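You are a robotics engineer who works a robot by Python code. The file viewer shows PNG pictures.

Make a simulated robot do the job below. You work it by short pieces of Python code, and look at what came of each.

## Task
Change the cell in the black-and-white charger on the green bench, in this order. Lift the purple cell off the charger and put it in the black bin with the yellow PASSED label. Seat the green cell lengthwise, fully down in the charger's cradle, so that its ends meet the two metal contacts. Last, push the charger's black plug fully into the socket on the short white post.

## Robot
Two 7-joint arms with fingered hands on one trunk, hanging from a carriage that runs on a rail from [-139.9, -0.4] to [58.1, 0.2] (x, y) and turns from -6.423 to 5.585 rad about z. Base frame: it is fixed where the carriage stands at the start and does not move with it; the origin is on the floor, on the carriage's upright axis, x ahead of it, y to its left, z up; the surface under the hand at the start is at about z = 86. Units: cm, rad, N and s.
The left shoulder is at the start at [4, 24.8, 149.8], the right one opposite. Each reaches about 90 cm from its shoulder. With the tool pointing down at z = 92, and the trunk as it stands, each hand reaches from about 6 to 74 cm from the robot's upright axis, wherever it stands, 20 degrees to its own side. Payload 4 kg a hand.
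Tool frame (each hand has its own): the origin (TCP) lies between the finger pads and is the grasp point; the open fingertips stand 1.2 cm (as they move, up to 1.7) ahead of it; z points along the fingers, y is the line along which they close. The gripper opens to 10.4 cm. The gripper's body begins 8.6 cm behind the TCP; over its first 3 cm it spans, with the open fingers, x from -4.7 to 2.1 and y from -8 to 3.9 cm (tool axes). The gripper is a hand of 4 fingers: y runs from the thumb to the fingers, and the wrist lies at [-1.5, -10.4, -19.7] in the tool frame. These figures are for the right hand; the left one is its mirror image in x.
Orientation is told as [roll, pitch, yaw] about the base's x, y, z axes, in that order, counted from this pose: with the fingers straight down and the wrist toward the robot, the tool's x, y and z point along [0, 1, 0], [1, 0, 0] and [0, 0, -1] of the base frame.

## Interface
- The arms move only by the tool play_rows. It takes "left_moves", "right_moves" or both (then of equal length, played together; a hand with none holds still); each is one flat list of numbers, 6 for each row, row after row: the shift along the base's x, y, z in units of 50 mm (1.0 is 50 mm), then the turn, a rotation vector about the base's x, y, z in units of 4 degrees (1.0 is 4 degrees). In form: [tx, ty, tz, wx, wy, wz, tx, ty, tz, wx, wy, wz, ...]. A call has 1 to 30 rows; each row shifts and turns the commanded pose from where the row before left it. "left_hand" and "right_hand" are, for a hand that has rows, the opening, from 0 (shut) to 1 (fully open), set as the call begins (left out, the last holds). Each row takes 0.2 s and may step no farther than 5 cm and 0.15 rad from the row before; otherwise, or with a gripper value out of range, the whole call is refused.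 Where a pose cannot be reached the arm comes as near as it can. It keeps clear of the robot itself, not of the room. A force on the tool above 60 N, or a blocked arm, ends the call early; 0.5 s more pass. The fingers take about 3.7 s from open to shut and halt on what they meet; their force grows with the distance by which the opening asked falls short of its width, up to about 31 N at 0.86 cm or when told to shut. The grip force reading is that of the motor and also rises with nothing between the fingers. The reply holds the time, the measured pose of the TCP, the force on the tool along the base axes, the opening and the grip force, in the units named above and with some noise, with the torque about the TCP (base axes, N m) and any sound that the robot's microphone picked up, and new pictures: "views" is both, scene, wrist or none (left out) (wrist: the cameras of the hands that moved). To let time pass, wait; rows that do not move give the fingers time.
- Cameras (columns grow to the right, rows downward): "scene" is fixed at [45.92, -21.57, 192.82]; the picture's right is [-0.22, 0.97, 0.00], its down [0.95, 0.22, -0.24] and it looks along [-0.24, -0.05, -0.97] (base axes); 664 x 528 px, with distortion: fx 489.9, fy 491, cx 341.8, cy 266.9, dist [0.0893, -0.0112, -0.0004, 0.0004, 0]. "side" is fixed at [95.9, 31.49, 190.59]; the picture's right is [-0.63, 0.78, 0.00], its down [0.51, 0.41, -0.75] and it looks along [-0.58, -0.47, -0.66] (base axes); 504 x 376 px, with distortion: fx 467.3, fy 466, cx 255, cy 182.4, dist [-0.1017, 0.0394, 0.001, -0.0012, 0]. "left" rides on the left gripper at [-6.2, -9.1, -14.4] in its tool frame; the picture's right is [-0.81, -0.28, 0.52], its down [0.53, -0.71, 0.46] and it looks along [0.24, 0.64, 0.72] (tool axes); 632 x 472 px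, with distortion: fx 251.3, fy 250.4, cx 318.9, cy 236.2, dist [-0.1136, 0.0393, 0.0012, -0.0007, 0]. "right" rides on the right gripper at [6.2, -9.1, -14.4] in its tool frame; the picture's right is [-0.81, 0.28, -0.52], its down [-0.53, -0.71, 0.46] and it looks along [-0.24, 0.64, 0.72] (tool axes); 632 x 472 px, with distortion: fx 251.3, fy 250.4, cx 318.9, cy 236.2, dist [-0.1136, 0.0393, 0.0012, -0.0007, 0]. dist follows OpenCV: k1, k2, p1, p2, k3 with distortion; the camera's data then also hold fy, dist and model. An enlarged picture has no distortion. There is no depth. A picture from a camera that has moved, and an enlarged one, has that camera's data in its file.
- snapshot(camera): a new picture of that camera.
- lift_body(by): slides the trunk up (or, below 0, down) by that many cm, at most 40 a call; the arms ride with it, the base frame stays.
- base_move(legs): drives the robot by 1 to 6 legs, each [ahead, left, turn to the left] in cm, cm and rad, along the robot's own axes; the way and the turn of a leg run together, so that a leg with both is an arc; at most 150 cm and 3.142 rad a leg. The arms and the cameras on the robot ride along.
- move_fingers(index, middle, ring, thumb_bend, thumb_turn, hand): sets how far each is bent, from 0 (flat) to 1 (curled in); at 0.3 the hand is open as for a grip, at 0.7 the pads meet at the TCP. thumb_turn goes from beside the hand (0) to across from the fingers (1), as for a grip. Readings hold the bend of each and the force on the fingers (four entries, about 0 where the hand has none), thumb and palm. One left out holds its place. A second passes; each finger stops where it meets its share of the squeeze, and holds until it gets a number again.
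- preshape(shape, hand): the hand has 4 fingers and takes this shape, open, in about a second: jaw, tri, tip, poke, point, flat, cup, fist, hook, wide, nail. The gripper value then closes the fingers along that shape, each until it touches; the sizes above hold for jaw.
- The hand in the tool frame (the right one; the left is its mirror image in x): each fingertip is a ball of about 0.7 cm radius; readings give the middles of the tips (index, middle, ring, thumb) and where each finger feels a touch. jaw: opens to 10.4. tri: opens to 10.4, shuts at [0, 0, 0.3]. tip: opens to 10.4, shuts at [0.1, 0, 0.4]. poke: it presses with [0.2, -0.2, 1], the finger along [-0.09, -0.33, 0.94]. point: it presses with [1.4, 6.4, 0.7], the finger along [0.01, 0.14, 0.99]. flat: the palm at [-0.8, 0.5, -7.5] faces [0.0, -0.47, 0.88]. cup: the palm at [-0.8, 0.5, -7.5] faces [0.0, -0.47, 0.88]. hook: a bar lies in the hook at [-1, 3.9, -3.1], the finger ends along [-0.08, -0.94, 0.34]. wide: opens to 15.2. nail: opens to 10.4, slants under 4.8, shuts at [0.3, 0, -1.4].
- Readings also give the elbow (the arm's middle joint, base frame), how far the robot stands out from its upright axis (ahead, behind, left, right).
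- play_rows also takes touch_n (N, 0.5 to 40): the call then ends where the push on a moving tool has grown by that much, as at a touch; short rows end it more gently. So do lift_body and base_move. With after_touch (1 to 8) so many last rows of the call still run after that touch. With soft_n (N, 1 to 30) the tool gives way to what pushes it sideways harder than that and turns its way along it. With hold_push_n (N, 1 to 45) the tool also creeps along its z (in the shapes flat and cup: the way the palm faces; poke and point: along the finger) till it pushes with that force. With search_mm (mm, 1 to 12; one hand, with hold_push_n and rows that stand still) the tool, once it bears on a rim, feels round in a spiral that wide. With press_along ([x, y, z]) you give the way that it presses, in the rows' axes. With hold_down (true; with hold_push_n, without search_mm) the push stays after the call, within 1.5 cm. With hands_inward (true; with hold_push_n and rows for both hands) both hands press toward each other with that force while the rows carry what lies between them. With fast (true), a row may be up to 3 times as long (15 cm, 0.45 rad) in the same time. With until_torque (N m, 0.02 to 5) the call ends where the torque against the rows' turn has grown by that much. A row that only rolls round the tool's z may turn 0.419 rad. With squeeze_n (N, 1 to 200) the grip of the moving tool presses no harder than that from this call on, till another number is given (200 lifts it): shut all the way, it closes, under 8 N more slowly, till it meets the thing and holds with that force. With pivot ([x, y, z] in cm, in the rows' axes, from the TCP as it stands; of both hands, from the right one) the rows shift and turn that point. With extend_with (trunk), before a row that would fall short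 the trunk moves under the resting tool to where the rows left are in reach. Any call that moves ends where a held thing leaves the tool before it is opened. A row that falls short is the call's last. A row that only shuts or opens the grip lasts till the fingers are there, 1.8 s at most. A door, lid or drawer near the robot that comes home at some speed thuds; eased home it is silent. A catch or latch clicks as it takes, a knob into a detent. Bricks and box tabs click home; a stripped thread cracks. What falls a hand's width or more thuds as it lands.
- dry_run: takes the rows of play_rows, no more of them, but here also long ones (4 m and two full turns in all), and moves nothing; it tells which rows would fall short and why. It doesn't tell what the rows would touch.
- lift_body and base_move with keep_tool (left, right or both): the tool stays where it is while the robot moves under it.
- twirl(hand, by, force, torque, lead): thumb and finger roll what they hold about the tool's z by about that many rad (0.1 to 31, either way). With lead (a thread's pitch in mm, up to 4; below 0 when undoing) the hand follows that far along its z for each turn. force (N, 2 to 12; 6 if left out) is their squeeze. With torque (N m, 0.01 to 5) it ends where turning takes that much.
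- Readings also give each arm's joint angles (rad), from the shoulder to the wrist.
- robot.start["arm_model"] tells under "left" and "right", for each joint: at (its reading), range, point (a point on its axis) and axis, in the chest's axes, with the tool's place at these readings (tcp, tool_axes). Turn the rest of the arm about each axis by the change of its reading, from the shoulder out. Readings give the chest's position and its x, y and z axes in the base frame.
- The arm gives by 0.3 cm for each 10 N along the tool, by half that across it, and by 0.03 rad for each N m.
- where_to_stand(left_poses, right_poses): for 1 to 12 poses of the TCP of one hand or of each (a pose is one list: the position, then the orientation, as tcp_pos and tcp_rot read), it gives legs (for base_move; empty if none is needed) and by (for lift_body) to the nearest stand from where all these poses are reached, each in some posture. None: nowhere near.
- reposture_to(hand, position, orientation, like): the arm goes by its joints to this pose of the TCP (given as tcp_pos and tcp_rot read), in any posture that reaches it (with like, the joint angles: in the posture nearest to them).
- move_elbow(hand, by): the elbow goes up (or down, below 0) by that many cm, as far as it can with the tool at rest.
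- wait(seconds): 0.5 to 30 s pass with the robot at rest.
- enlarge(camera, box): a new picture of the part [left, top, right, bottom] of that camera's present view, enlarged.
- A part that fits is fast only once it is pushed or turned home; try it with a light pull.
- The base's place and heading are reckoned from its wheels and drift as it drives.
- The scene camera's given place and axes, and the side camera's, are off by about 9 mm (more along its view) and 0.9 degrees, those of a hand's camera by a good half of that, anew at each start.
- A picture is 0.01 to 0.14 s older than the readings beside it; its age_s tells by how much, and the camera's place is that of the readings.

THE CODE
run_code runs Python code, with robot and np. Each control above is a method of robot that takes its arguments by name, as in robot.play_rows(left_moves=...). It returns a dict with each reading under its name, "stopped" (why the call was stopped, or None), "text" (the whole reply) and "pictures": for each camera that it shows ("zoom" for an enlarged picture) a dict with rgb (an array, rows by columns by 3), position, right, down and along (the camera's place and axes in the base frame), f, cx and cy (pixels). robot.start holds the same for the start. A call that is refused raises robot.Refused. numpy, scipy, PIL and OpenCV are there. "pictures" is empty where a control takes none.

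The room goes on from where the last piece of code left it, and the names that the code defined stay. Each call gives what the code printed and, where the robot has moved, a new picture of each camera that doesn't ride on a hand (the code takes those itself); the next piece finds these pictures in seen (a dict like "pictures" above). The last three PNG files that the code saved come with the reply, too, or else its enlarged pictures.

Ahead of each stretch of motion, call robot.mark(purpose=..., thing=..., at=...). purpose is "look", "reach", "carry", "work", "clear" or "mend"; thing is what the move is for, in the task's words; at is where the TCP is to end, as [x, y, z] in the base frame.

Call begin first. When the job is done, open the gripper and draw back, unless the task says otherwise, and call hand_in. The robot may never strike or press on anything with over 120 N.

Request:
begin()

```text
The code runs in /workdir/runs/start0.
clock: 0.0
left_tcp_pos: [46.04, -1.86, 122.53]
left_tcp_rot: [0.0, 0.0, 0.0]
left_contact_force: [-0.4, 0.1, -0.1]
left_torque: [0.0, 0.06, 0.0]
left_grip_width: 10.33
left_grip_force: 0.0
left_shape: jaw
left_bend: [0.3, 0.3, 0.3, 0.3, 0.97]
left_finger forces: [0.0, 0.1, 0.1, 0.1, 0.1, 0.1]
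left_fingertips: [[-0.61, 5.74, 0.29], [1.07, 5.95, 0.44], [2.85, 6.02, -0.05], [-0.08, -5.96, 0.21]]
left_joint angles: [0.496, 0.073, -0.836, 2.03, -0.065, -1.873, 0.817]
left_elbow: [21.18, 25.03, 122.1]
right_tcp_pos: [34.98, -44.58, 126.91]
right_tcp_rot: [0.001, -0.001, -0.001]
right_contact_force: [-0.4, -0.5, -0.2]
right_torque: [-0.01, -0.01, -0.02]
right_grip_width: 10.35
right_grip_force: 0.1
right_shape: jaw
right_bend: [0.3, 0.3, 0.3, 0.3, 0.97]
right_finger forces: [0.1, 0.0, 0.0, 0.0, 0.1, 0.1]
right_fingertips: [[0.63, 5.77, 0.22], [-1.12, 5.79, 0.4], [-2.81, 5.91, -0.02], [-0.04, -5.94, 0.24]]
right_joint angles: [-0.389, 0.602, 0.785, 2.421, 0.949, -1.621, 0.04]
right_elbow: [-3.48, -45.28, 125.43]
trunk travel left (down, up): [-62.0, 14.3]
robot x, y, heading: [0.2, 0.4, -0.002]
stands out: [53.5, 11.7, 32.7, 53.4]
chest position: [0.16, 0.13, 149.77]
chest axes: [[1.0, 0.0, 0.0], [0.0, 1.0, 0.0], [0.0, 0.0, 1.0]]
at 0 s; pictures: scene, side
```

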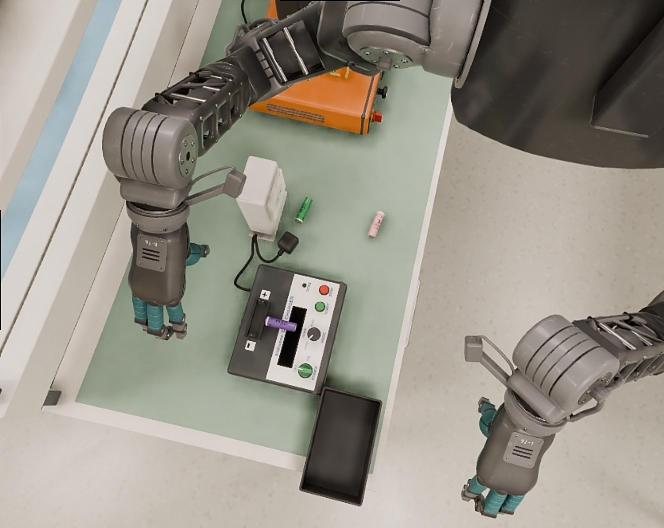

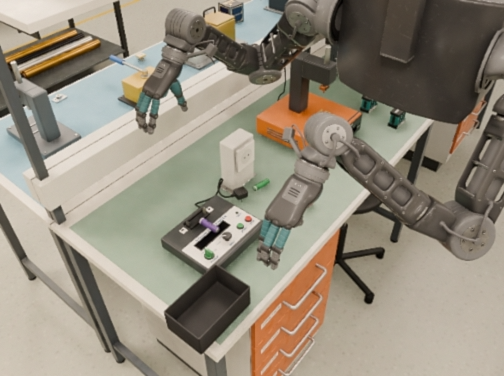

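```python
import json
print({k:(v if k not in('pictures','arm_model','text') else None) for k,v in robot.start.items()})
print(robot.start['arm_model'])
for k,p in robot.start['pictures'].items():
    print(k,{a:b for a,b in p.items() if a!='rgb'})
from PIL import Image
Z={}
def zoom(cam,box,name=None):
    r=robot.enlarge(camera=cam,box=box)
    p=r['pictures']['zoom']
    if name:
        Z[name]=p
        Image.fromarray(p['rgb']).save(name+'.png')
    print(name,p['rgb'].shape,{a:b for a,b in p.items() if a!='rgb'})
    return p
zoom('scene',[215,255,365,405],'s_ch')
zoom('scene',[220,145,340,285],'s_post')
zoom('side',[150,185,280,290],'d_ch')
```

```text
{'stopped': None, 'text': None, 'clock': 0.0, 'left_tcp_pos': [46.04, -1.86, 122.53], 'left_tcp_rot': [0.0, 0.0, 0.0], 'left_contact_force': [-0.4, 0.1, -0.1], 'left_torque': [0.0, 0.06, 0.0], 'left_grip_width': 10.33, 'left_grip_force': 0.0, 'left_shape': 'jaw', 'left_bend': [0.3, 0.3, 0.3, 0.3, 0.97], 'left_finger forces': [0.0, 0.1, 0.1, 0.1, 0.1, 0.1], 'left_fingertips': [[-0.61, 5.74, 0.29], [1.07, 5.95, 0.44], [2.85, 6.02, -0.05], [-0.08, -5.96, 0.21]], 'left_joint angles': [0.496, 0.073, -0.836, 2.03, -0.065, -1.873, 0.817], 'left_elbow': [21.18, 25.03, 122.1], 'right_tcp_pos': [34.98, -44.58, 126.91], 'right_tcp_rot': [0.001, -0.001, -0.001], 'right_contact_force': [-0.4, -0.5, -0.2], 'right_torque': [-0.01, -0.01, -0.02], 'right_grip_width': 10.35, 'right_grip_force': 0.1, 'right_shape': 'jaw', 'right_bend': [0.3, 0.3, 0.3, 0.3, 0.97], 'right_finger forces': [0.1, 0.0, 0.0, 0.0, 0.1, 0.1], 'right_fingertips': [[0.63, 5.77, 0.22], [-1.12, 5.79, 0.4], [-2.81, 5.91, -0.02], [-0.04, -5.94, 0.24]], 'right_joint angles': [-0.389, 0.602, 0.785, 2.421, 0.949, -1.621, 0.04], 'right_elbow': [-3.48, -45.28, 125.43],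 'trunk travel left (down, up)': [-62.0, 14.3], 'robot x, y, heading': [0.2, 0.4, -0.002], 'stands out': [53.5, 11.7, 32.7, 53.4], 'chest position': [0.16, 0.13, 149.77], 'chest axes': [[1.0, 0.0, 0.0], [0.0, 1.0, 0.0], [0.0, 0.0, 1.0]], 'pictures': None, 'arm_model': None}
{'left': {'at': [0.49655, 0.074, -0.83549, 2.02912, -0.06423, -1.87361, 0.81716], 'range': [[-1.15192, 2.96706], [-0.40143, 2.56563], [-2.56563, 2.56563], [0.03491, 2.51327], [-2.86234, 2.86234], [-2.00713, 2.00713], [-3.00197, 3.00197]], 'point': [[4.0, 17.65, 0.0], [4.0, 24.83, 0.0], [8.62, 25.55, -8.53], [21.31, 24.95, -27.61], [27.31, 16.32, -22.56], [35.49, -0.32, -7.47], [38.8, -0.32, -11.87]], 'axis': [[0.0, -1.0, 0.0], [0.8792, 0.0, 0.4764], [-0.4751, -0.074, 0.8768], [-0.6284, -0.669, -0.3969], [-0.3422, 0.696, -0.6313], [-0.5823, -0.6843, -0.4388], [-0.6018, 0.0, 0.7986]], 'slides': [False, False, False, False, False, False, False], 'tcp': [45.93, -1.82, -27.2], 'tool_axes': [[0.0, 1.0, 0.0], [1.0, 0.0, 0.0], [0.0, 0.0, -1.0]]}, 'right': {'at': [-0.38834, 0.60214, 0.7847, 2.42042, 0.94911, -1.62106, 0.04084], 'range': [[-1.15192, 2.96706], [-0.40143, 2.56563], [-2.56563, 2.56563], [0.03491, 2.51327], [-2.86234, 2.86234], [-2.00713, 2.00713], [-3.00197, 3.00197]], 'point': [[4.0, -17.65, 0.0], [4.0, -24.83, 0.0], [0.96, -30.34, -7.42], [-3.65, -45.0, -24.43], [6.21, -47.03, -18.54], [24.54, -46.05, -3.23], [27.85, -46.05, -7.62]], 'axis': [[0.0, -1.0, 0.0], [-0.9255, 0.0, 0.3787], [-0.3121, -0.5664, -0.7628], [-0.5022, -0.5832, 0.6385], [0.7669, 0.041, 0.6405], [0.0324, -0.9992, 0.0251], [0.6017, -0.0005, -0.7987]], 'slides': [False, False, False, False, False, False, False], 'tcp': [34.98, -44.56, -22.96], 'tool_axes': [[0.0002, 1.0, -0.0005], [1.0, -0.0002, -0.0001], [-0.0001, -0.0005, -1.0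]]}}
scene {'position': array([ 45.92, -21.57, 192.82]), 'right': array([-0.2239,  0.9746,  0.    ]), 'down': array([ 0.9451,  0.2172, -0.244 ]), 'along': array([-0.2378, -0.0546, -0.9698]), 'f': 489.9, 'cx': 341.8, 'cy': 266.9, 'fy': 491.0, 'dist': array([ 0.0893, -0.0112, -0.0004,  0.0004,  0.    ]), 'model': 'radial', 'age_s': 0.079}
right {'position': array([ 25.94, -38.44, 141.16]), 'right': array([ 0.275 , -0.8101,  0.5179]), 'down': array([-0.7129, -0.5332, -0.4554]), 'along': array([ 0.6451, -0.244 , -0.7241]), 'f': 251.3, 'cx': 318.9, 'cy': 236.2, 'fy': 250.4, 'dist': array([-0.1136,  0.0393,  0.0012, -0.0007,  0.    ]), 'model': 'radial', 'age_s': 0.052}
left {'position': array([ 36.84,  -7.9 , 136.85]), 'right': array([-0.2753, -0.8107, -0.5166]), 'down': array([-0.7144,  0.5322, -0.4544]), 'along': array([ 0.6434,  0.244 , -0.7257]), 'f': 251.3, 'cx': 318.9, 'cy': 236.2, 'fy': 250.4, 'dist': array([-0.1136,  0.0393,  0.0012, -0.0007,  0.    ]), 'model': 'radial', 'age_s': 0.037}
side {'position': array([ 95.9 ,  31.49, 190.59]), 'right': array([-0.6282,  0.7781,  0.    ]), 'down': array([ 0.5136,  0.4146, -0.7512]), 'along': array([-0.5845, -0.4719, -0.66  ]), 'f': 467.3, 'cx': 255.0, 'cy': 182.4, 'fy': 466.0, 'dist': array([-0.1017,  0.0394,  0.001 , -0.0012,  0.    ]), 'model': 'radial', 'age_s': 0.08}
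s_ch (524, 664, 3) {'position': array([ 45.92, -21.57, 192.82]), 'right': array([-0.2239,  0.9746,  0.    ]), 'down': array([ 0.9451,  0.2172, -0.244 ]), 'along': array([-0.2378, -0.0546, -0.9698]), 'f': 1724.1, 'cx': 512.9, 'cy': 41.6, 'age_s': 0.079}
s_post (524, 664, 3) {'position': array([ 45.92, -21.57, 192.82]), 'right': array([-0.2239,  0.9746,  0.    ]), 'down': array([ 0.9451,  0.2172, -0.244 ]), 'along': array([-0.2378, -0.0546, -0.9698]), 'f': 1845.9, 'cx': 563.6, 'cy': 455.4, 'age_s': 0.079}
d_ch (376, 504, 3) {'position': array([ 95.9 ,  31.49, 190.59]), 'right': array([-0.6282,  0.7781,  0.    ]), 'down': array([ 0.5136,  0.4146, -0.7512]), 'along': array([-0.5845, -0.4719, -0.66  ]), 'f': 1654.9, 'cx': 395.0, 'cy': -9.3, 'age_s': 0.08}
at 0 s; pictures: s_ch.png, s_post.png, d_ch.png
```

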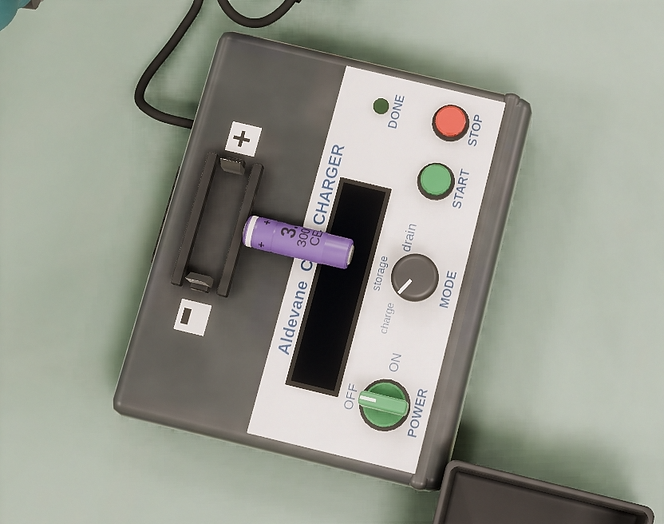

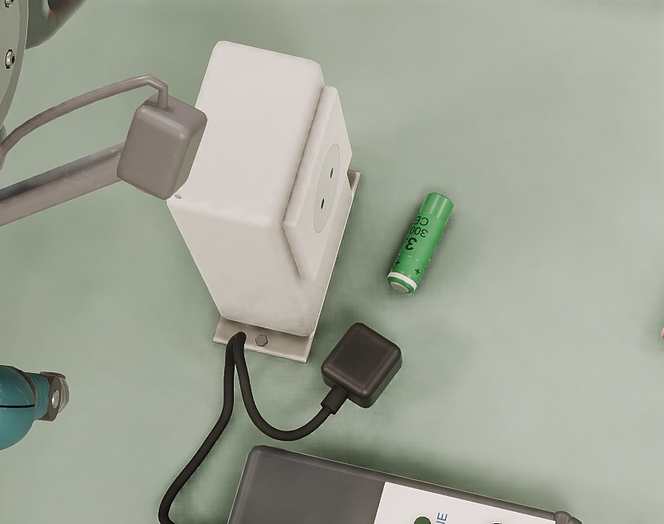

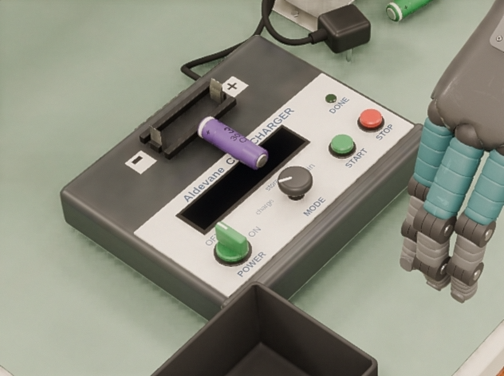

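```python
zoom('side',[205,120,295,210],'d_post')
zoom('side',[150,255,270,365],'d_bin')
zoom('scene',[280,370,410,515],'s_bin')
```

```text
d_post (376, 504, 3) {'position': array([ 95.9 ,  31.49, 190.59]), 'right': array([-0.6282,  0.7781,  0.    ]), 'down': array([ 0.5136,  0.4146, -0.7512]), 'along': array([-0.5845, -0.4719, -0.66  ]), 'f': 1944.4, 'cx': 272.8, 'cy': 261.1, 'age_s': 0.08}
d_bin (376, 504, 3) {'position': array([ 95.9 ,  31.49, 190.59]), 'right': array([-0.6282,  0.7781,  0.    ]), 'down': array([ 0.5136,  0.4146, -0.7512]), 'along': array([-0.5845, -0.4719, -0.66  ]), 'f': 1550.2, 'cx': 403.7, 'cy': -242.2, 'age_s': 0.08}
s_bin (524, 664, 3) {'position': array([ 45.92, -21.57, 192.82]), 'right': array([-0.2239,  0.9746,  0.    ]), 'down': array([ 0.9451,  0.2172, -0.244 ]), 'along': array([-0.2378, -0.0546, -0.9698]), 'f': 1829.2, 'cx': 320.1, 'cy': -382.1, 'age_s': 0.079}
at 0 s; pictures: d_post.png, d_bin.png, s_bin.png
```

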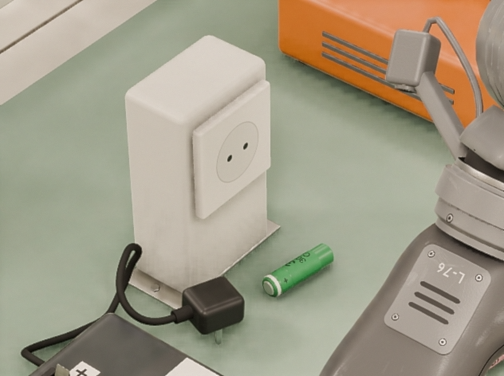

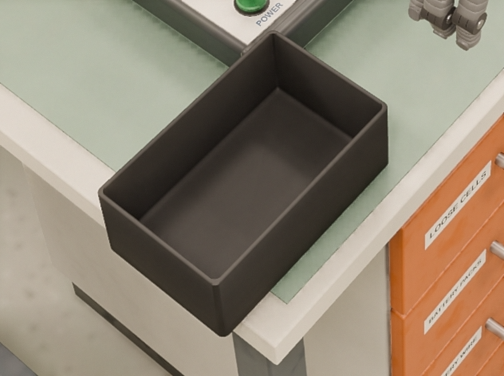

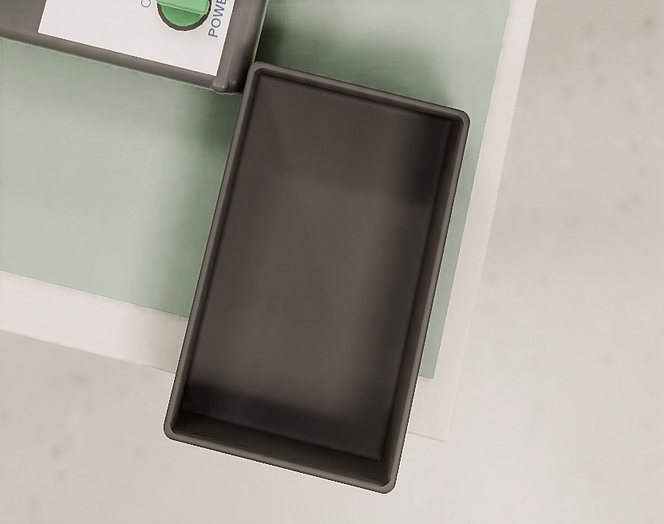

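```python
def snap(cam,name):
    r=robot.snapshot(camera=cam)
    p=r['pictures'][cam]
    Z[name]=p
    Image.fromarray(p['rgb']).save(name+'.png')
    return p
snap('left','l0');snap('right','r0')
```

```text
at 0 s; pictures: l0.png, r0.png
```

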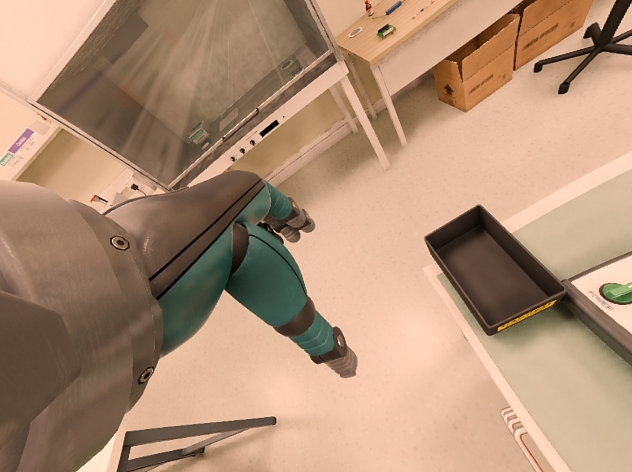

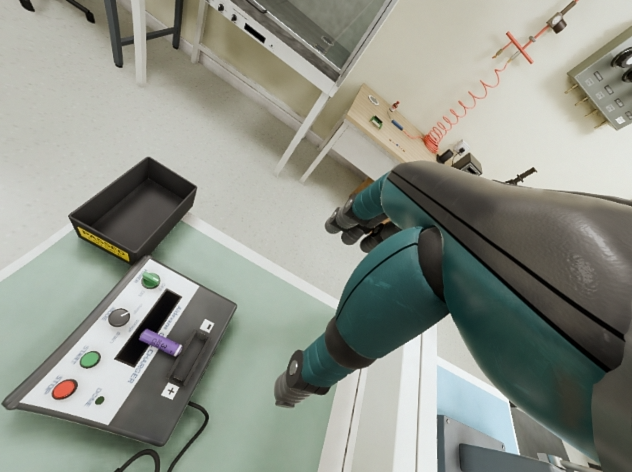

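```python
zoom('right',[50,140,220,290],'r_bin')
zoom('right',[110,300,240,410],'r_cr')
zoom('right',[0,240,260,472],'r_ch')
```

```text
r_bin (472, 632, 3) {'position': array([ 25.94, -38.44, 141.16]), 'right': array([ 0.275 , -0.8101,  0.5179]), 'down': array([-0.7129, -0.5332, -0.4554]), 'along': array([ 0.6451, -0.244 , -0.7241]), 'f': 724.7, 'cx': 882.6, 'cy': 304.5, 'age_s': 0.052}
r_cr (472, 632, 3) {'position': array([ 25.94, -38.44, 141.16]), 'right': array([ 0.275 , -0.8101,  0.5179]), 'down': array([-0.7129, -0.5332, -0.4554]), 'along': array([ 0.6451, -0.244 , -0.7241]), 'f': 958.9, 'cx': 901.2, 'cy': -248.4, 'age_s': 0.052}
r_ch (472, 632, 3) {'position': array([ 25.94, -38.44, 141.16]), 'right': array([ 0.275 , -0.8101,  0.5179]), 'down': array([-0.7129, -0.5332, -0.4554]), 'along': array([ 0.6451, -0.244 , -0.7241]), 'f': 471.0, 'cx': 655.4, 'cy': -6.7, 'age_s': 0.052}
at 0 s; pictures: r_bin.png, r_cr.png, r_ch.png
```

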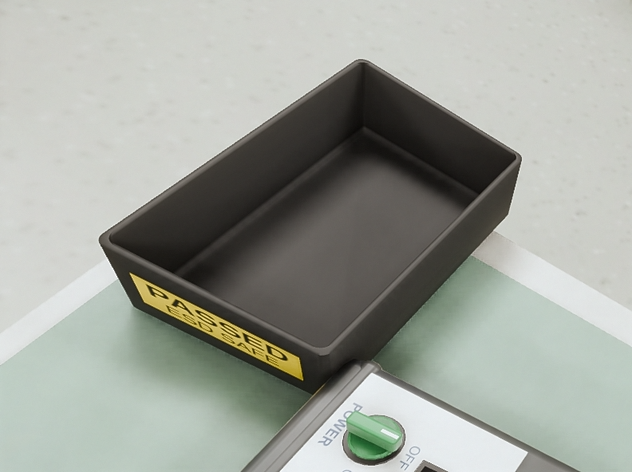

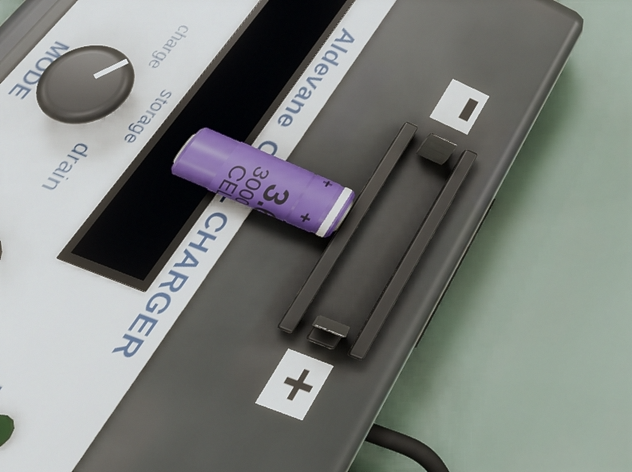

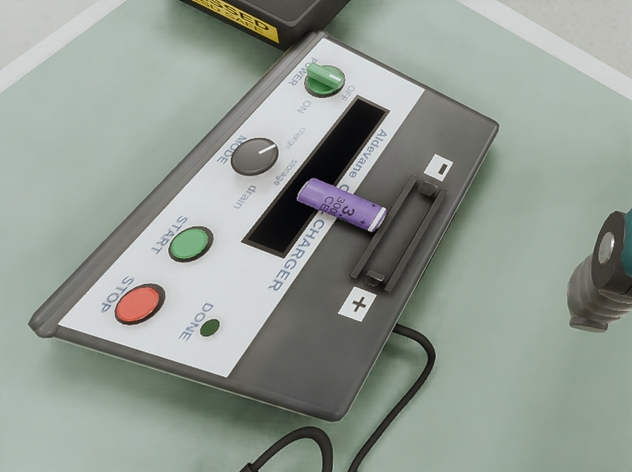

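```python
zoom('scene',[232,282,312,358],'s_cr')
zoom('side',[172,200,232,248],'d_cr')
zoom('side',[220,165,280,210],'d_pl')
```

```text
s_cr (524, 664, 3) {'position': array([ 45.92, -21.57, 192.82]), 'right': array([-0.2239,  0.9746,  0.    ]), 'down': array([ 0.9451,  0.2172, -0.244 ]), 'along': array([-0.2378, -0.0546, -0.9698]), 'f': 3394.1, 'cx': 813.5, 'cy': -104.2, 'age_s': 0.079}
d_cr (376, 504, 3) {'position': array([ 95.9 ,  31.49, 190.59]), 'right': array([-0.6282,  0.7781,  0.    ]), 'down': array([ 0.5136,  0.4146, -0.7512]), 'along': array([-0.5845, -0.4719, -0.66  ]), 'f': 3631.9, 'cx': 665.3, 'cy': -137.2, 'age_s': 0.08}
d_pl (376, 504, 3) {'position': array([ 95.9 ,  31.49, 190.59]), 'right': array([-0.6282,  0.7781,  0.    ]), 'down': array([ 0.5136,  0.4146, -0.7512]), 'along': array([-0.5845, -0.4719, -0.66  ]), 'f': 3896.3, 'cx': 293.7, 'cy': 145.6, 'age_s': 0.08}
at 0 s; pictures: s_cr.png, d_cr.png, d_pl.png
```

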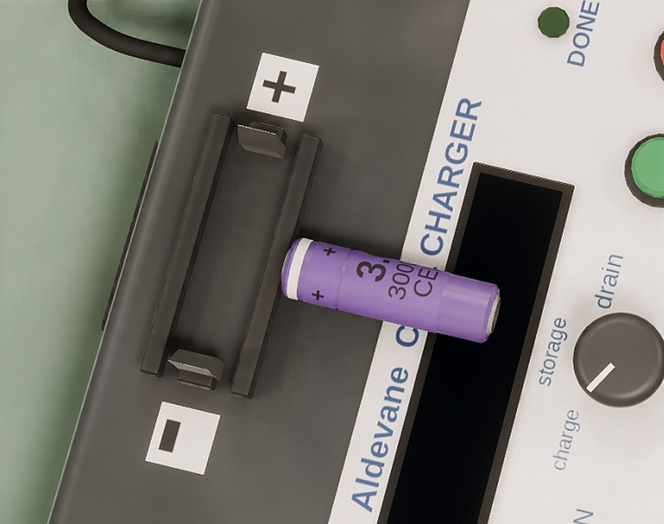

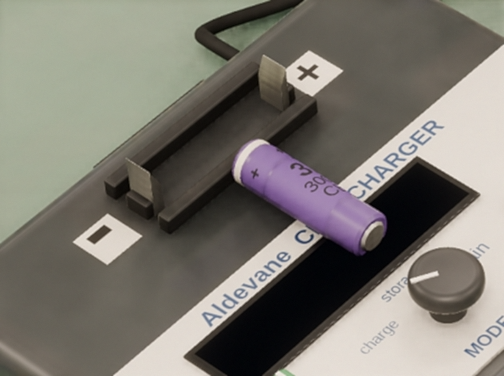

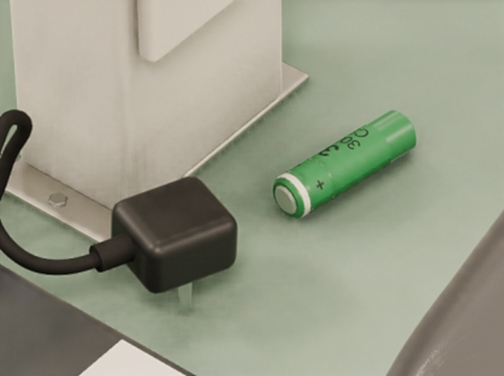

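```python
import cv2
np.set_printoptions(precision=2,suppress=True,linewidth=160)
def ray(p,u,v):
    if 'dist' in p:
        K=np.array([[p['f'],0,p['cx']],[0,p.get('fy',p['f']),p['cy']],[0,0,1]])
        x,y=cv2.undistortPoints(np.array([[[u,v]]],float),K,np.array(p['dist']))[0,0]
    else:
        x,y=(u-p['cx'])/p['f'],(v-p['cy'])/p['f']
    d=x*p['right']+y*p['down']+p['along']
    return np.array(p['position'],float),d/np.linalg.norm(d)
def tri(obs):
    A=np.zeros((3,3));b=np.zeros(3);R=[]
    for n,u,v in obs:
        o,d=ray(Z[n],u,v);M=np.eye(3)-np.outer(d,d);A+=M;b+=M@o;R.append((o,M))
    X=np.linalg.solve(A,b)
    return X,[round(float(np.linalg.norm(M@(X-o))),2) for o,M in R]
def onz(n,u,v,z):
    o,d=ray(Z[n],u,v);return o+d*(z-o[2])/d[2]
def proj(n,X):
    p=Z[n] if isinstance(n,str) else n
    d=np.array(X)-p['position'];c=np.array([d@p['right'],d@p['down'],d@p['along']])
    if 'dist' in p:
        K=np.array([[p['f'],0,p['cx']],[0,p.get('fy',p['f']),p['cy']],[0,0,1]])
        return cv2.projectPoints(c[None],np.zeros(3),np.zeros(3),K,np.array(p['dist']))[0][0,0]
    return np.array([p['cx']+p['f']*c[0]/c[2],p['cy']+p['f']*c[1]/c[2]])
P={
'plus':[('s_cr',280,86),('d_cr',308,73),('r_cr',298,385)],
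'minus':[('s_cr',170,436),('d_cr',99,235),('r_cr',468,109)],
'stop':[('s_ch',451,121),('d_ch',371,117),('r_ch',138,304)],
'start':[('s_ch',436,180),('d_ch',342,144),('r_ch',189,244)],
'done':[('s_ch',381,105),('d_ch',331,98),('r_ch',210,327)],
'mode':[('s_ch',414,277),('d_cr',446,275),('r_cr',85,83)],
'disp_a':[('s_cr',476,162),('d_cr',421,156),('r_cr',145,291)],
'disp_b':[('s_cr',575,185),('d_cr',481,191),('r_cr',56,257)],
'disp_c':[('s_ch',286,384),('d_ch',176,216),('r_ch',389,111)],
'disp_d':[('s_ch',338,396),('d_ch',203,235),('r_ch',358,96)],
'wh_a':[('s_ch',346,66),('d_ch',320,73),('r_ch',227,377)],
'wh_c':[('s_ch',247,432),('d_ch',133,236),('r_ch',425,92)],
'bin1':[('s_bin',254,63),('d_bin',274,31),('r_bin',324,355)],
'bin2':[('s_bin',468,113),('d_bin',387,105),('r_bin',101,238)],
'bin3':[('s_bin',392,491),('d_bin',216,284),('r_bin',362,60)],
'bin4':[('s_bin',165,437),('d_bin',99,192),('r_bin',521,156)],
'railA1':[('s_cr',223,115),('r_cr',358,354)],
'railB1':[('s_cr',313,137),('d_cr',313,98),('r_cr',286,329)],
'railA2':[('s_cr',151,372),('d_cr',111,184),('r_cr',471,152)],
'railB2':[('s_cr',241,393),('d_cr',165,220),('r_cr',410,124)],
'pur+':[('s_cr',288,267),('d_cr',247,161),('r_cr',341,214)],
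'pur-':[('s_cr',493,314),('d_cr',373,236),('r_cr',186,151)],
'gr+':[('s_post',401,287),('d_pl',285,199)],
'gr-':[('s_post',440,200),('d_pl',403,130)],
'hole1':[('s_post',323,204),('d_post',230,158)],
'hole2':[('s_post',332,173),('d_post',246,146)],
'plugtop':[('s_post',362,360),('d_pl',175,213)],
'plugcord':[('s_post',331,408),('d_pl',97,258)],
'bolt':[('s_post',262,340),('d_pl',58,199)],
'posttop1':[('s_post',220,43),('d_post',208,36)],
'posttop2':[('s_post',168,203),('d_post',126,97)],
'base_c':[('s_post',361,173),('d_pl',309,76)],
'matcorner':[('s_bin',434,379),('d_bin',286,303)],
}
for k,o in P.items(): print(k,*tri(o), tri(o[:2])[0])
```

```text
plus [ 27.96 -41.56  92.34] [2.64, 0.75, 1.97] [ 30.33 -40.    95.86]
minus [ 38.88 -41.95  91.86] [2.54, 0.96, 1.75] [ 40.75 -40.43  95.61]
stop [ 24.24 -29.58  93.51] [2.78, 0.75, 2.1] [ 26.75 -28.44  96.76]
start [ 27.82 -29.58  93.17] [2.77, 0.76, 2.09] [ 30.21 -28.5   96.51]
done [ 24.23 -33.87  93.03] [2.69, 0.72, 2.04] [ 26.67 -32.64  96.22]
mode [ 33.77 -29.3   94.2 ] [2.71, 0.86, 1.98] [ 35.89 -28.32  97.58]
disp_a [ 28.85 -35.1   92.63] [2.72, 0.86, 1.96] [ 31.17 -33.79  96.1 ]
disp_b [ 28.87 -32.03  92.81] [2.73, 0.81, 2.01] [ 31.2  -30.85  96.22]
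disp_c [ 41.3  -35.14  92.14] [2.59, 0.97, 1.81] [ 43.06 -33.98  95.76]
disp_d [ 41.3  -32.15  92.1 ] [2.57, 0.94, 1.83] [ 43.09 -31.06  95.73]
wh_a [ 22.37 -36.56  92.96] [2.69, 0.61, 2.14] [ 24.93 -35.22  96.14]
wh_c [ 44.48 -36.76  91.44] [2.51, 1.01, 1.72] [ 46.08 -35.53  95.11]
bin1 [ 43.37 -24.71  94.27] [2.61, 0.99, 1.8] [ 44.98 -24.02  97.49]
bin2 [ 43.34 -13.24  94.7 ] [2.61, 0.89, 1.87] [ 44.95 -12.95  97.59]
bin3 [ 61.93 -13.05  94.58] [2.53, 1.02, 1.73] [ 62.85 -12.89  97.44]
bin4 [ 62.09 -24.57  94.54] [2.48, 1.13, 1.59] [ 62.91 -24.07  97.52]
railA1 [ 28.77 -45.56  75.32] [1.28, 1.28] [ 28.77 -45.56  75.32]
railB1 [ 29.3  -40.06  92.91] [2.66, 0.82, 1.94] [ 31.63 -38.54  96.48]
railA2 [ 37.22 -42.91  92.59] [2.55, 0.95, 1.76] [ 39.18 -41.29  96.38]
railB2 [ 37.22 -40.09  92.57] [2.56, 0.93, 1.78] [ 39.15 -38.67  96.22]
pur+ [ 33.29 -39.66  92.87] [2.62, 0.86, 1.89] [ 35.4  -38.26  96.43]
pur- [ 33.21 -33.41  92.95] [2.7, 0.87, 1.95] [ 35.37 -32.21  96.5 ]
gr+ [ 12.86 -37.6   92.79] [1.28, 1.28] [ 12.86 -37.6   92.79]
gr- [  7.07 -36.64  92.74] [1.4, 1.4] [  7.07 -36.64  92.74]
hole1 [ 12.95 -40.9  103.61] [1.15, 1.15] [ 12.95 -40.9  103.61]
hole2 [ 11.18 -40.88 103.62] [1.15, 1.15] [ 11.18 -40.88 103.62]
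plugtop [ 18.43 -38.16  95.76] [1.25, 1.25] [ 18.43 -38.16  95.76]
plugcord [ 21.34 -39.31  95.01] [1.18, 1.18] [ 21.34 -39.31  95.01]
bolt [ 17.62 -44.67  92.23] [1.22, 1.22] [ 17.62 -44.67  92.23]
posttop1 [  7.8  -47.01 108.82] [1.0, 1.0] [  7.8  -47.01 108.82]
posttop2 [ 16.35 -47.41 108.08] [0.98, 0.98] [ 16.35 -47.41 108.08]
base_c [  6.41 -41.65  92.39] [1.31, 1.31] [  6.41 -41.65  92.39]
matcorner [ 58.37 -11.29  90.54] [1.5, 1.5] [ 58.37 -11.29  90.54]
at 0 s; pictures: none, as the robot has not moved
```

```python
zoom('scene',[120,230,230,350],'s_rh')
zoom('scene',[445,385,555,525],'s_lh')
zoom('side',[125,70,200,140],'d_rh')
```

```text
s_rh (524, 664, 3) {'position': array([ 45.92, -21.57, 192.82]), 'right': array([-0.22,  0.97,  0.  ]), 'down': array([ 0.95,  0.22, -0.24]), 'along': array([-0.24, -0.05, -0.97]), 'f': 2155.1, 'cx': 1055.9, 'cy': 161.0, 'age_s': 0.079}
s_lh (524, 664, 3) {'position': array([ 45.92, -21.57, 192.82]), 'right': array([-0.22,  0.97,  0.  ]), 'down': array([ 0.95,  0.22, -0.24]), 'along': array([-0.24, -0.05, -0.97]), 'f': 1891.0, 'cx': -265.1, 'cy': -445.7, 'age_s': 0.079}
d_rh (376, 504, 3) {'position': array([ 95.9 ,  31.49, 190.59]), 'right': array([-0.63,  0.78,  0.  ]), 'down': array([ 0.51,  0.41, -0.75]), 'along': array([-0.58, -0.47, -0.66]), 'f': 2456.4, 'cx': 742.7, 'cy': 600.4, 'age_s': 0.08}
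at 0 s; pictures: s_rh.png, s_lh.png, d_rh.png
```

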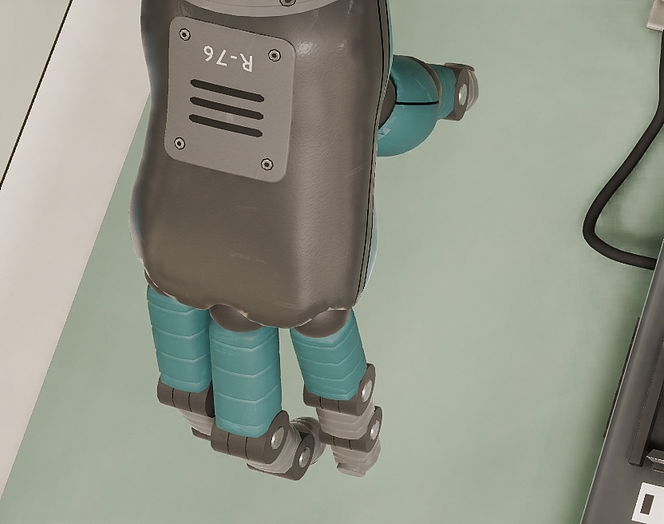

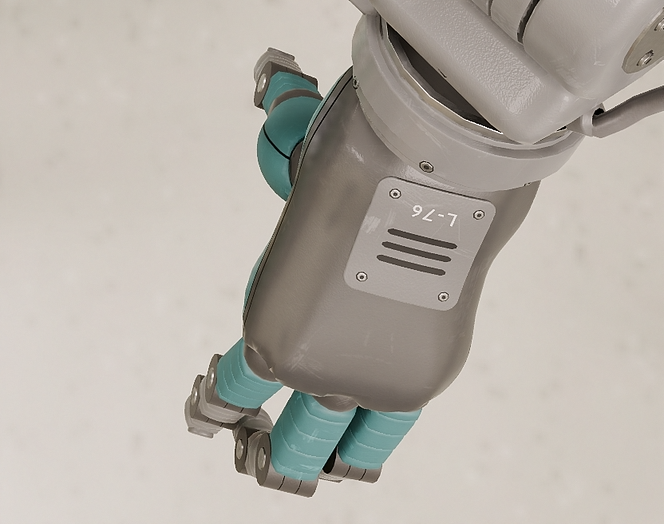

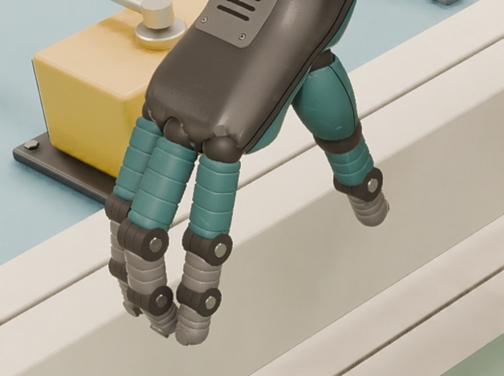

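```python
zoom('side',[240,210,310,275],'d_lh')
zoom('left',[410,190,632,350],'l_bin')
zoom('right',[260,180,420,420],'r_f')
```

```text
d_lh (376, 504, 3) {'position': array([ 95.9 ,  31.49, 190.59]), 'right': array([-0.63,  0.78,  0.  ]), 'down': array([ 0.51,  0.41, -0.75]), 'along': array([-0.58, -0.47, -0.66]), 'f': 2679.7, 'cx': 136.3, 'cy': -158.8, 'age_s': 0.08}
l_bin (472, 632, 3) {'position': array([ 36.84,  -7.9 , 136.85]), 'right': array([-0.28, -0.81, -0.52]), 'down': array([-0.71,  0.53, -0.45]), 'along': array([ 0.64,  0.24, -0.73]), 'f': 642.8, 'cx': -237.3, 'cy': 143.9, 'age_s': 0.037}
r_f (472, 632, 3) {'position': array([ 25.94, -38.44, 141.16]), 'right': array([ 0.28, -0.81,  0.52]), 'down': array([-0.71, -0.53, -0.46]), 'along': array([ 0.65, -0.24, -0.72]), 'f': 465.9, 'cx': 273.3, 'cy': 107.3, 'age_s': 0.052}
at 0 s; pictures: d_lh.png, l_bin.png, r_f.png
```

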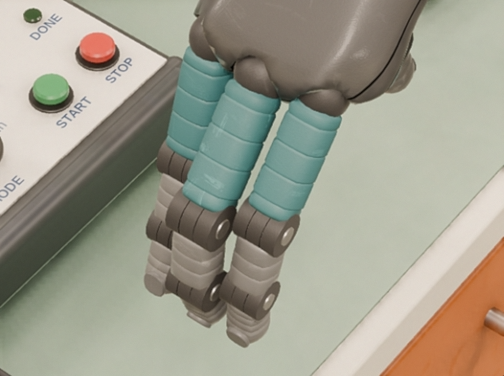

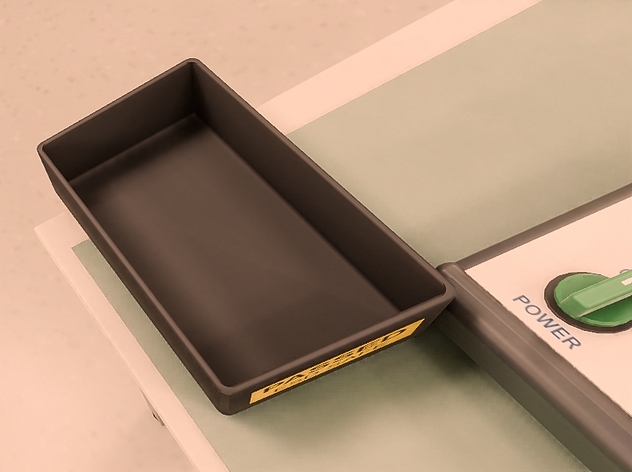

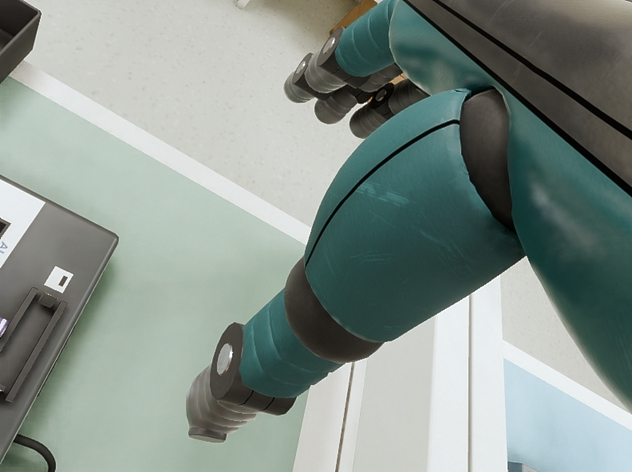

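```python
from scipy.spatial.transform import Rotation as Rot
from PIL import ImageDraw
R0=np.array([[0,1,0],[1,0,0],[0,0,-1.]]).T
def Rtool(rpy): return Rot.from_euler('xyz',rpy).as_matrix()@R0
def rpy_of(R): return Rot.from_matrix(R@R0.T).as_euler('xyz')
def tips(r,h):
    return np.array(r[h+'_tcp_pos'])+np.array(r[h+'_fingertips'])@Rtool(r[h+'_tcp_rot']).T
S=robot.start
def mont(ims,name,cols=2):
    w=max(i.width for i in ims);h=max(i.height for i in ims)
    M=Image.new('RGB',(w*cols,h*((len(ims)+cols-1)//cols)))
    for k,i in enumerate(ims): M.paste(i,((k%cols)*w,(k//cols)*h))
    M.save(name)
zoom('left',[240,180,400,400],'l_f')
zoom('side',[265,165,325,220],'d_lp')
zoom('side',[135,45,195,100],'d_rp')
ims=[]
for n,h in [('s_rh','right'),('s_lh','left'),('d_rh','right'),('d_lh','left'),('r_f','right'),('l_f','left')]:
    im=Image.fromarray(Z[n]['rgb']);d=ImageDraw.Draw(im)
    for t in tips(S,h):
        u,v=proj(n,t);rr=0.7*Z[n]['f']/((t-Z[n]['position'])@Z[n]['along'])
        d.ellipse([u-rr,v-rr,u+rr,v+rr],outline='red');print(n,round(u),round(v),round(rr))
    ims.append(im)
mont(ims[:4],'o1.png');mont(ims[4:],'o2.png');mont([Image.fromarray(Z[n]['rgb']) for n in('d_lp','d_rp')],'o3.png')
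```

```text
l_f (472, 632, 3) {'position': array([ 36.84,  -7.9 , 136.85]), 'right': array([-0.28, -0.81, -0.52]), 'down': array([-0.71,  0.53, -0.45]), 'along': array([ 0.64,  0.24, -0.73]), 'f': 514.5, 'cx': 313.2, 'cy': 117.6, 'age_s': 0.037}
d_lp (376, 504, 3) {'position': array([ 95.9 ,  31.49, 190.59]), 'right': array([-0.63,  0.78,  0.  ]), 'down': array([ 0.51,  0.41, -0.75]), 'along': array([-0.58, -0.47, -0.66]), 'f': 3182.9, 'cx': -21.4, 'cy': 118.9, 'age_s': 0.08}
d_rp (376, 504, 3) {'position': array([ 95.9 ,  31.49, 190.59]), 'right': array([-0.63,  0.78,  0.  ]), 'down': array([ 0.51,  0.41, -0.75]), 'along': array([-0.58, -0.47, -0.66]), 'f': 3091.0, 'cx': 854.0, 'cy': 925.4, 'age_s': 0.08}
s_rh 387 368 23
s_rh 335 357 23
s_rh 277 346 23
s_rh 476 12 22
s_lh 231 325 20
s_lh 276 342 20
s_lh 331 359 20
s_lh 298 -7 19
d_rh 205 341 16
d_rh 180 331 15
d_rh 151 311 15
d_rh 382 226 15
d_lh 176 291 22
d_lh 213 324 22
d_lh 256 344 22
d_lh 396 92 20
r_f 296 85 15
r_f 324 107 15
r_f 357 120 15
r_f 218 363 23
l_f 290 90 17
l_f 260 110 16
l_f 220 125 16
l_f 378 390 26
at 0 s; pictures: o1.png, o2.png, o3.png
```

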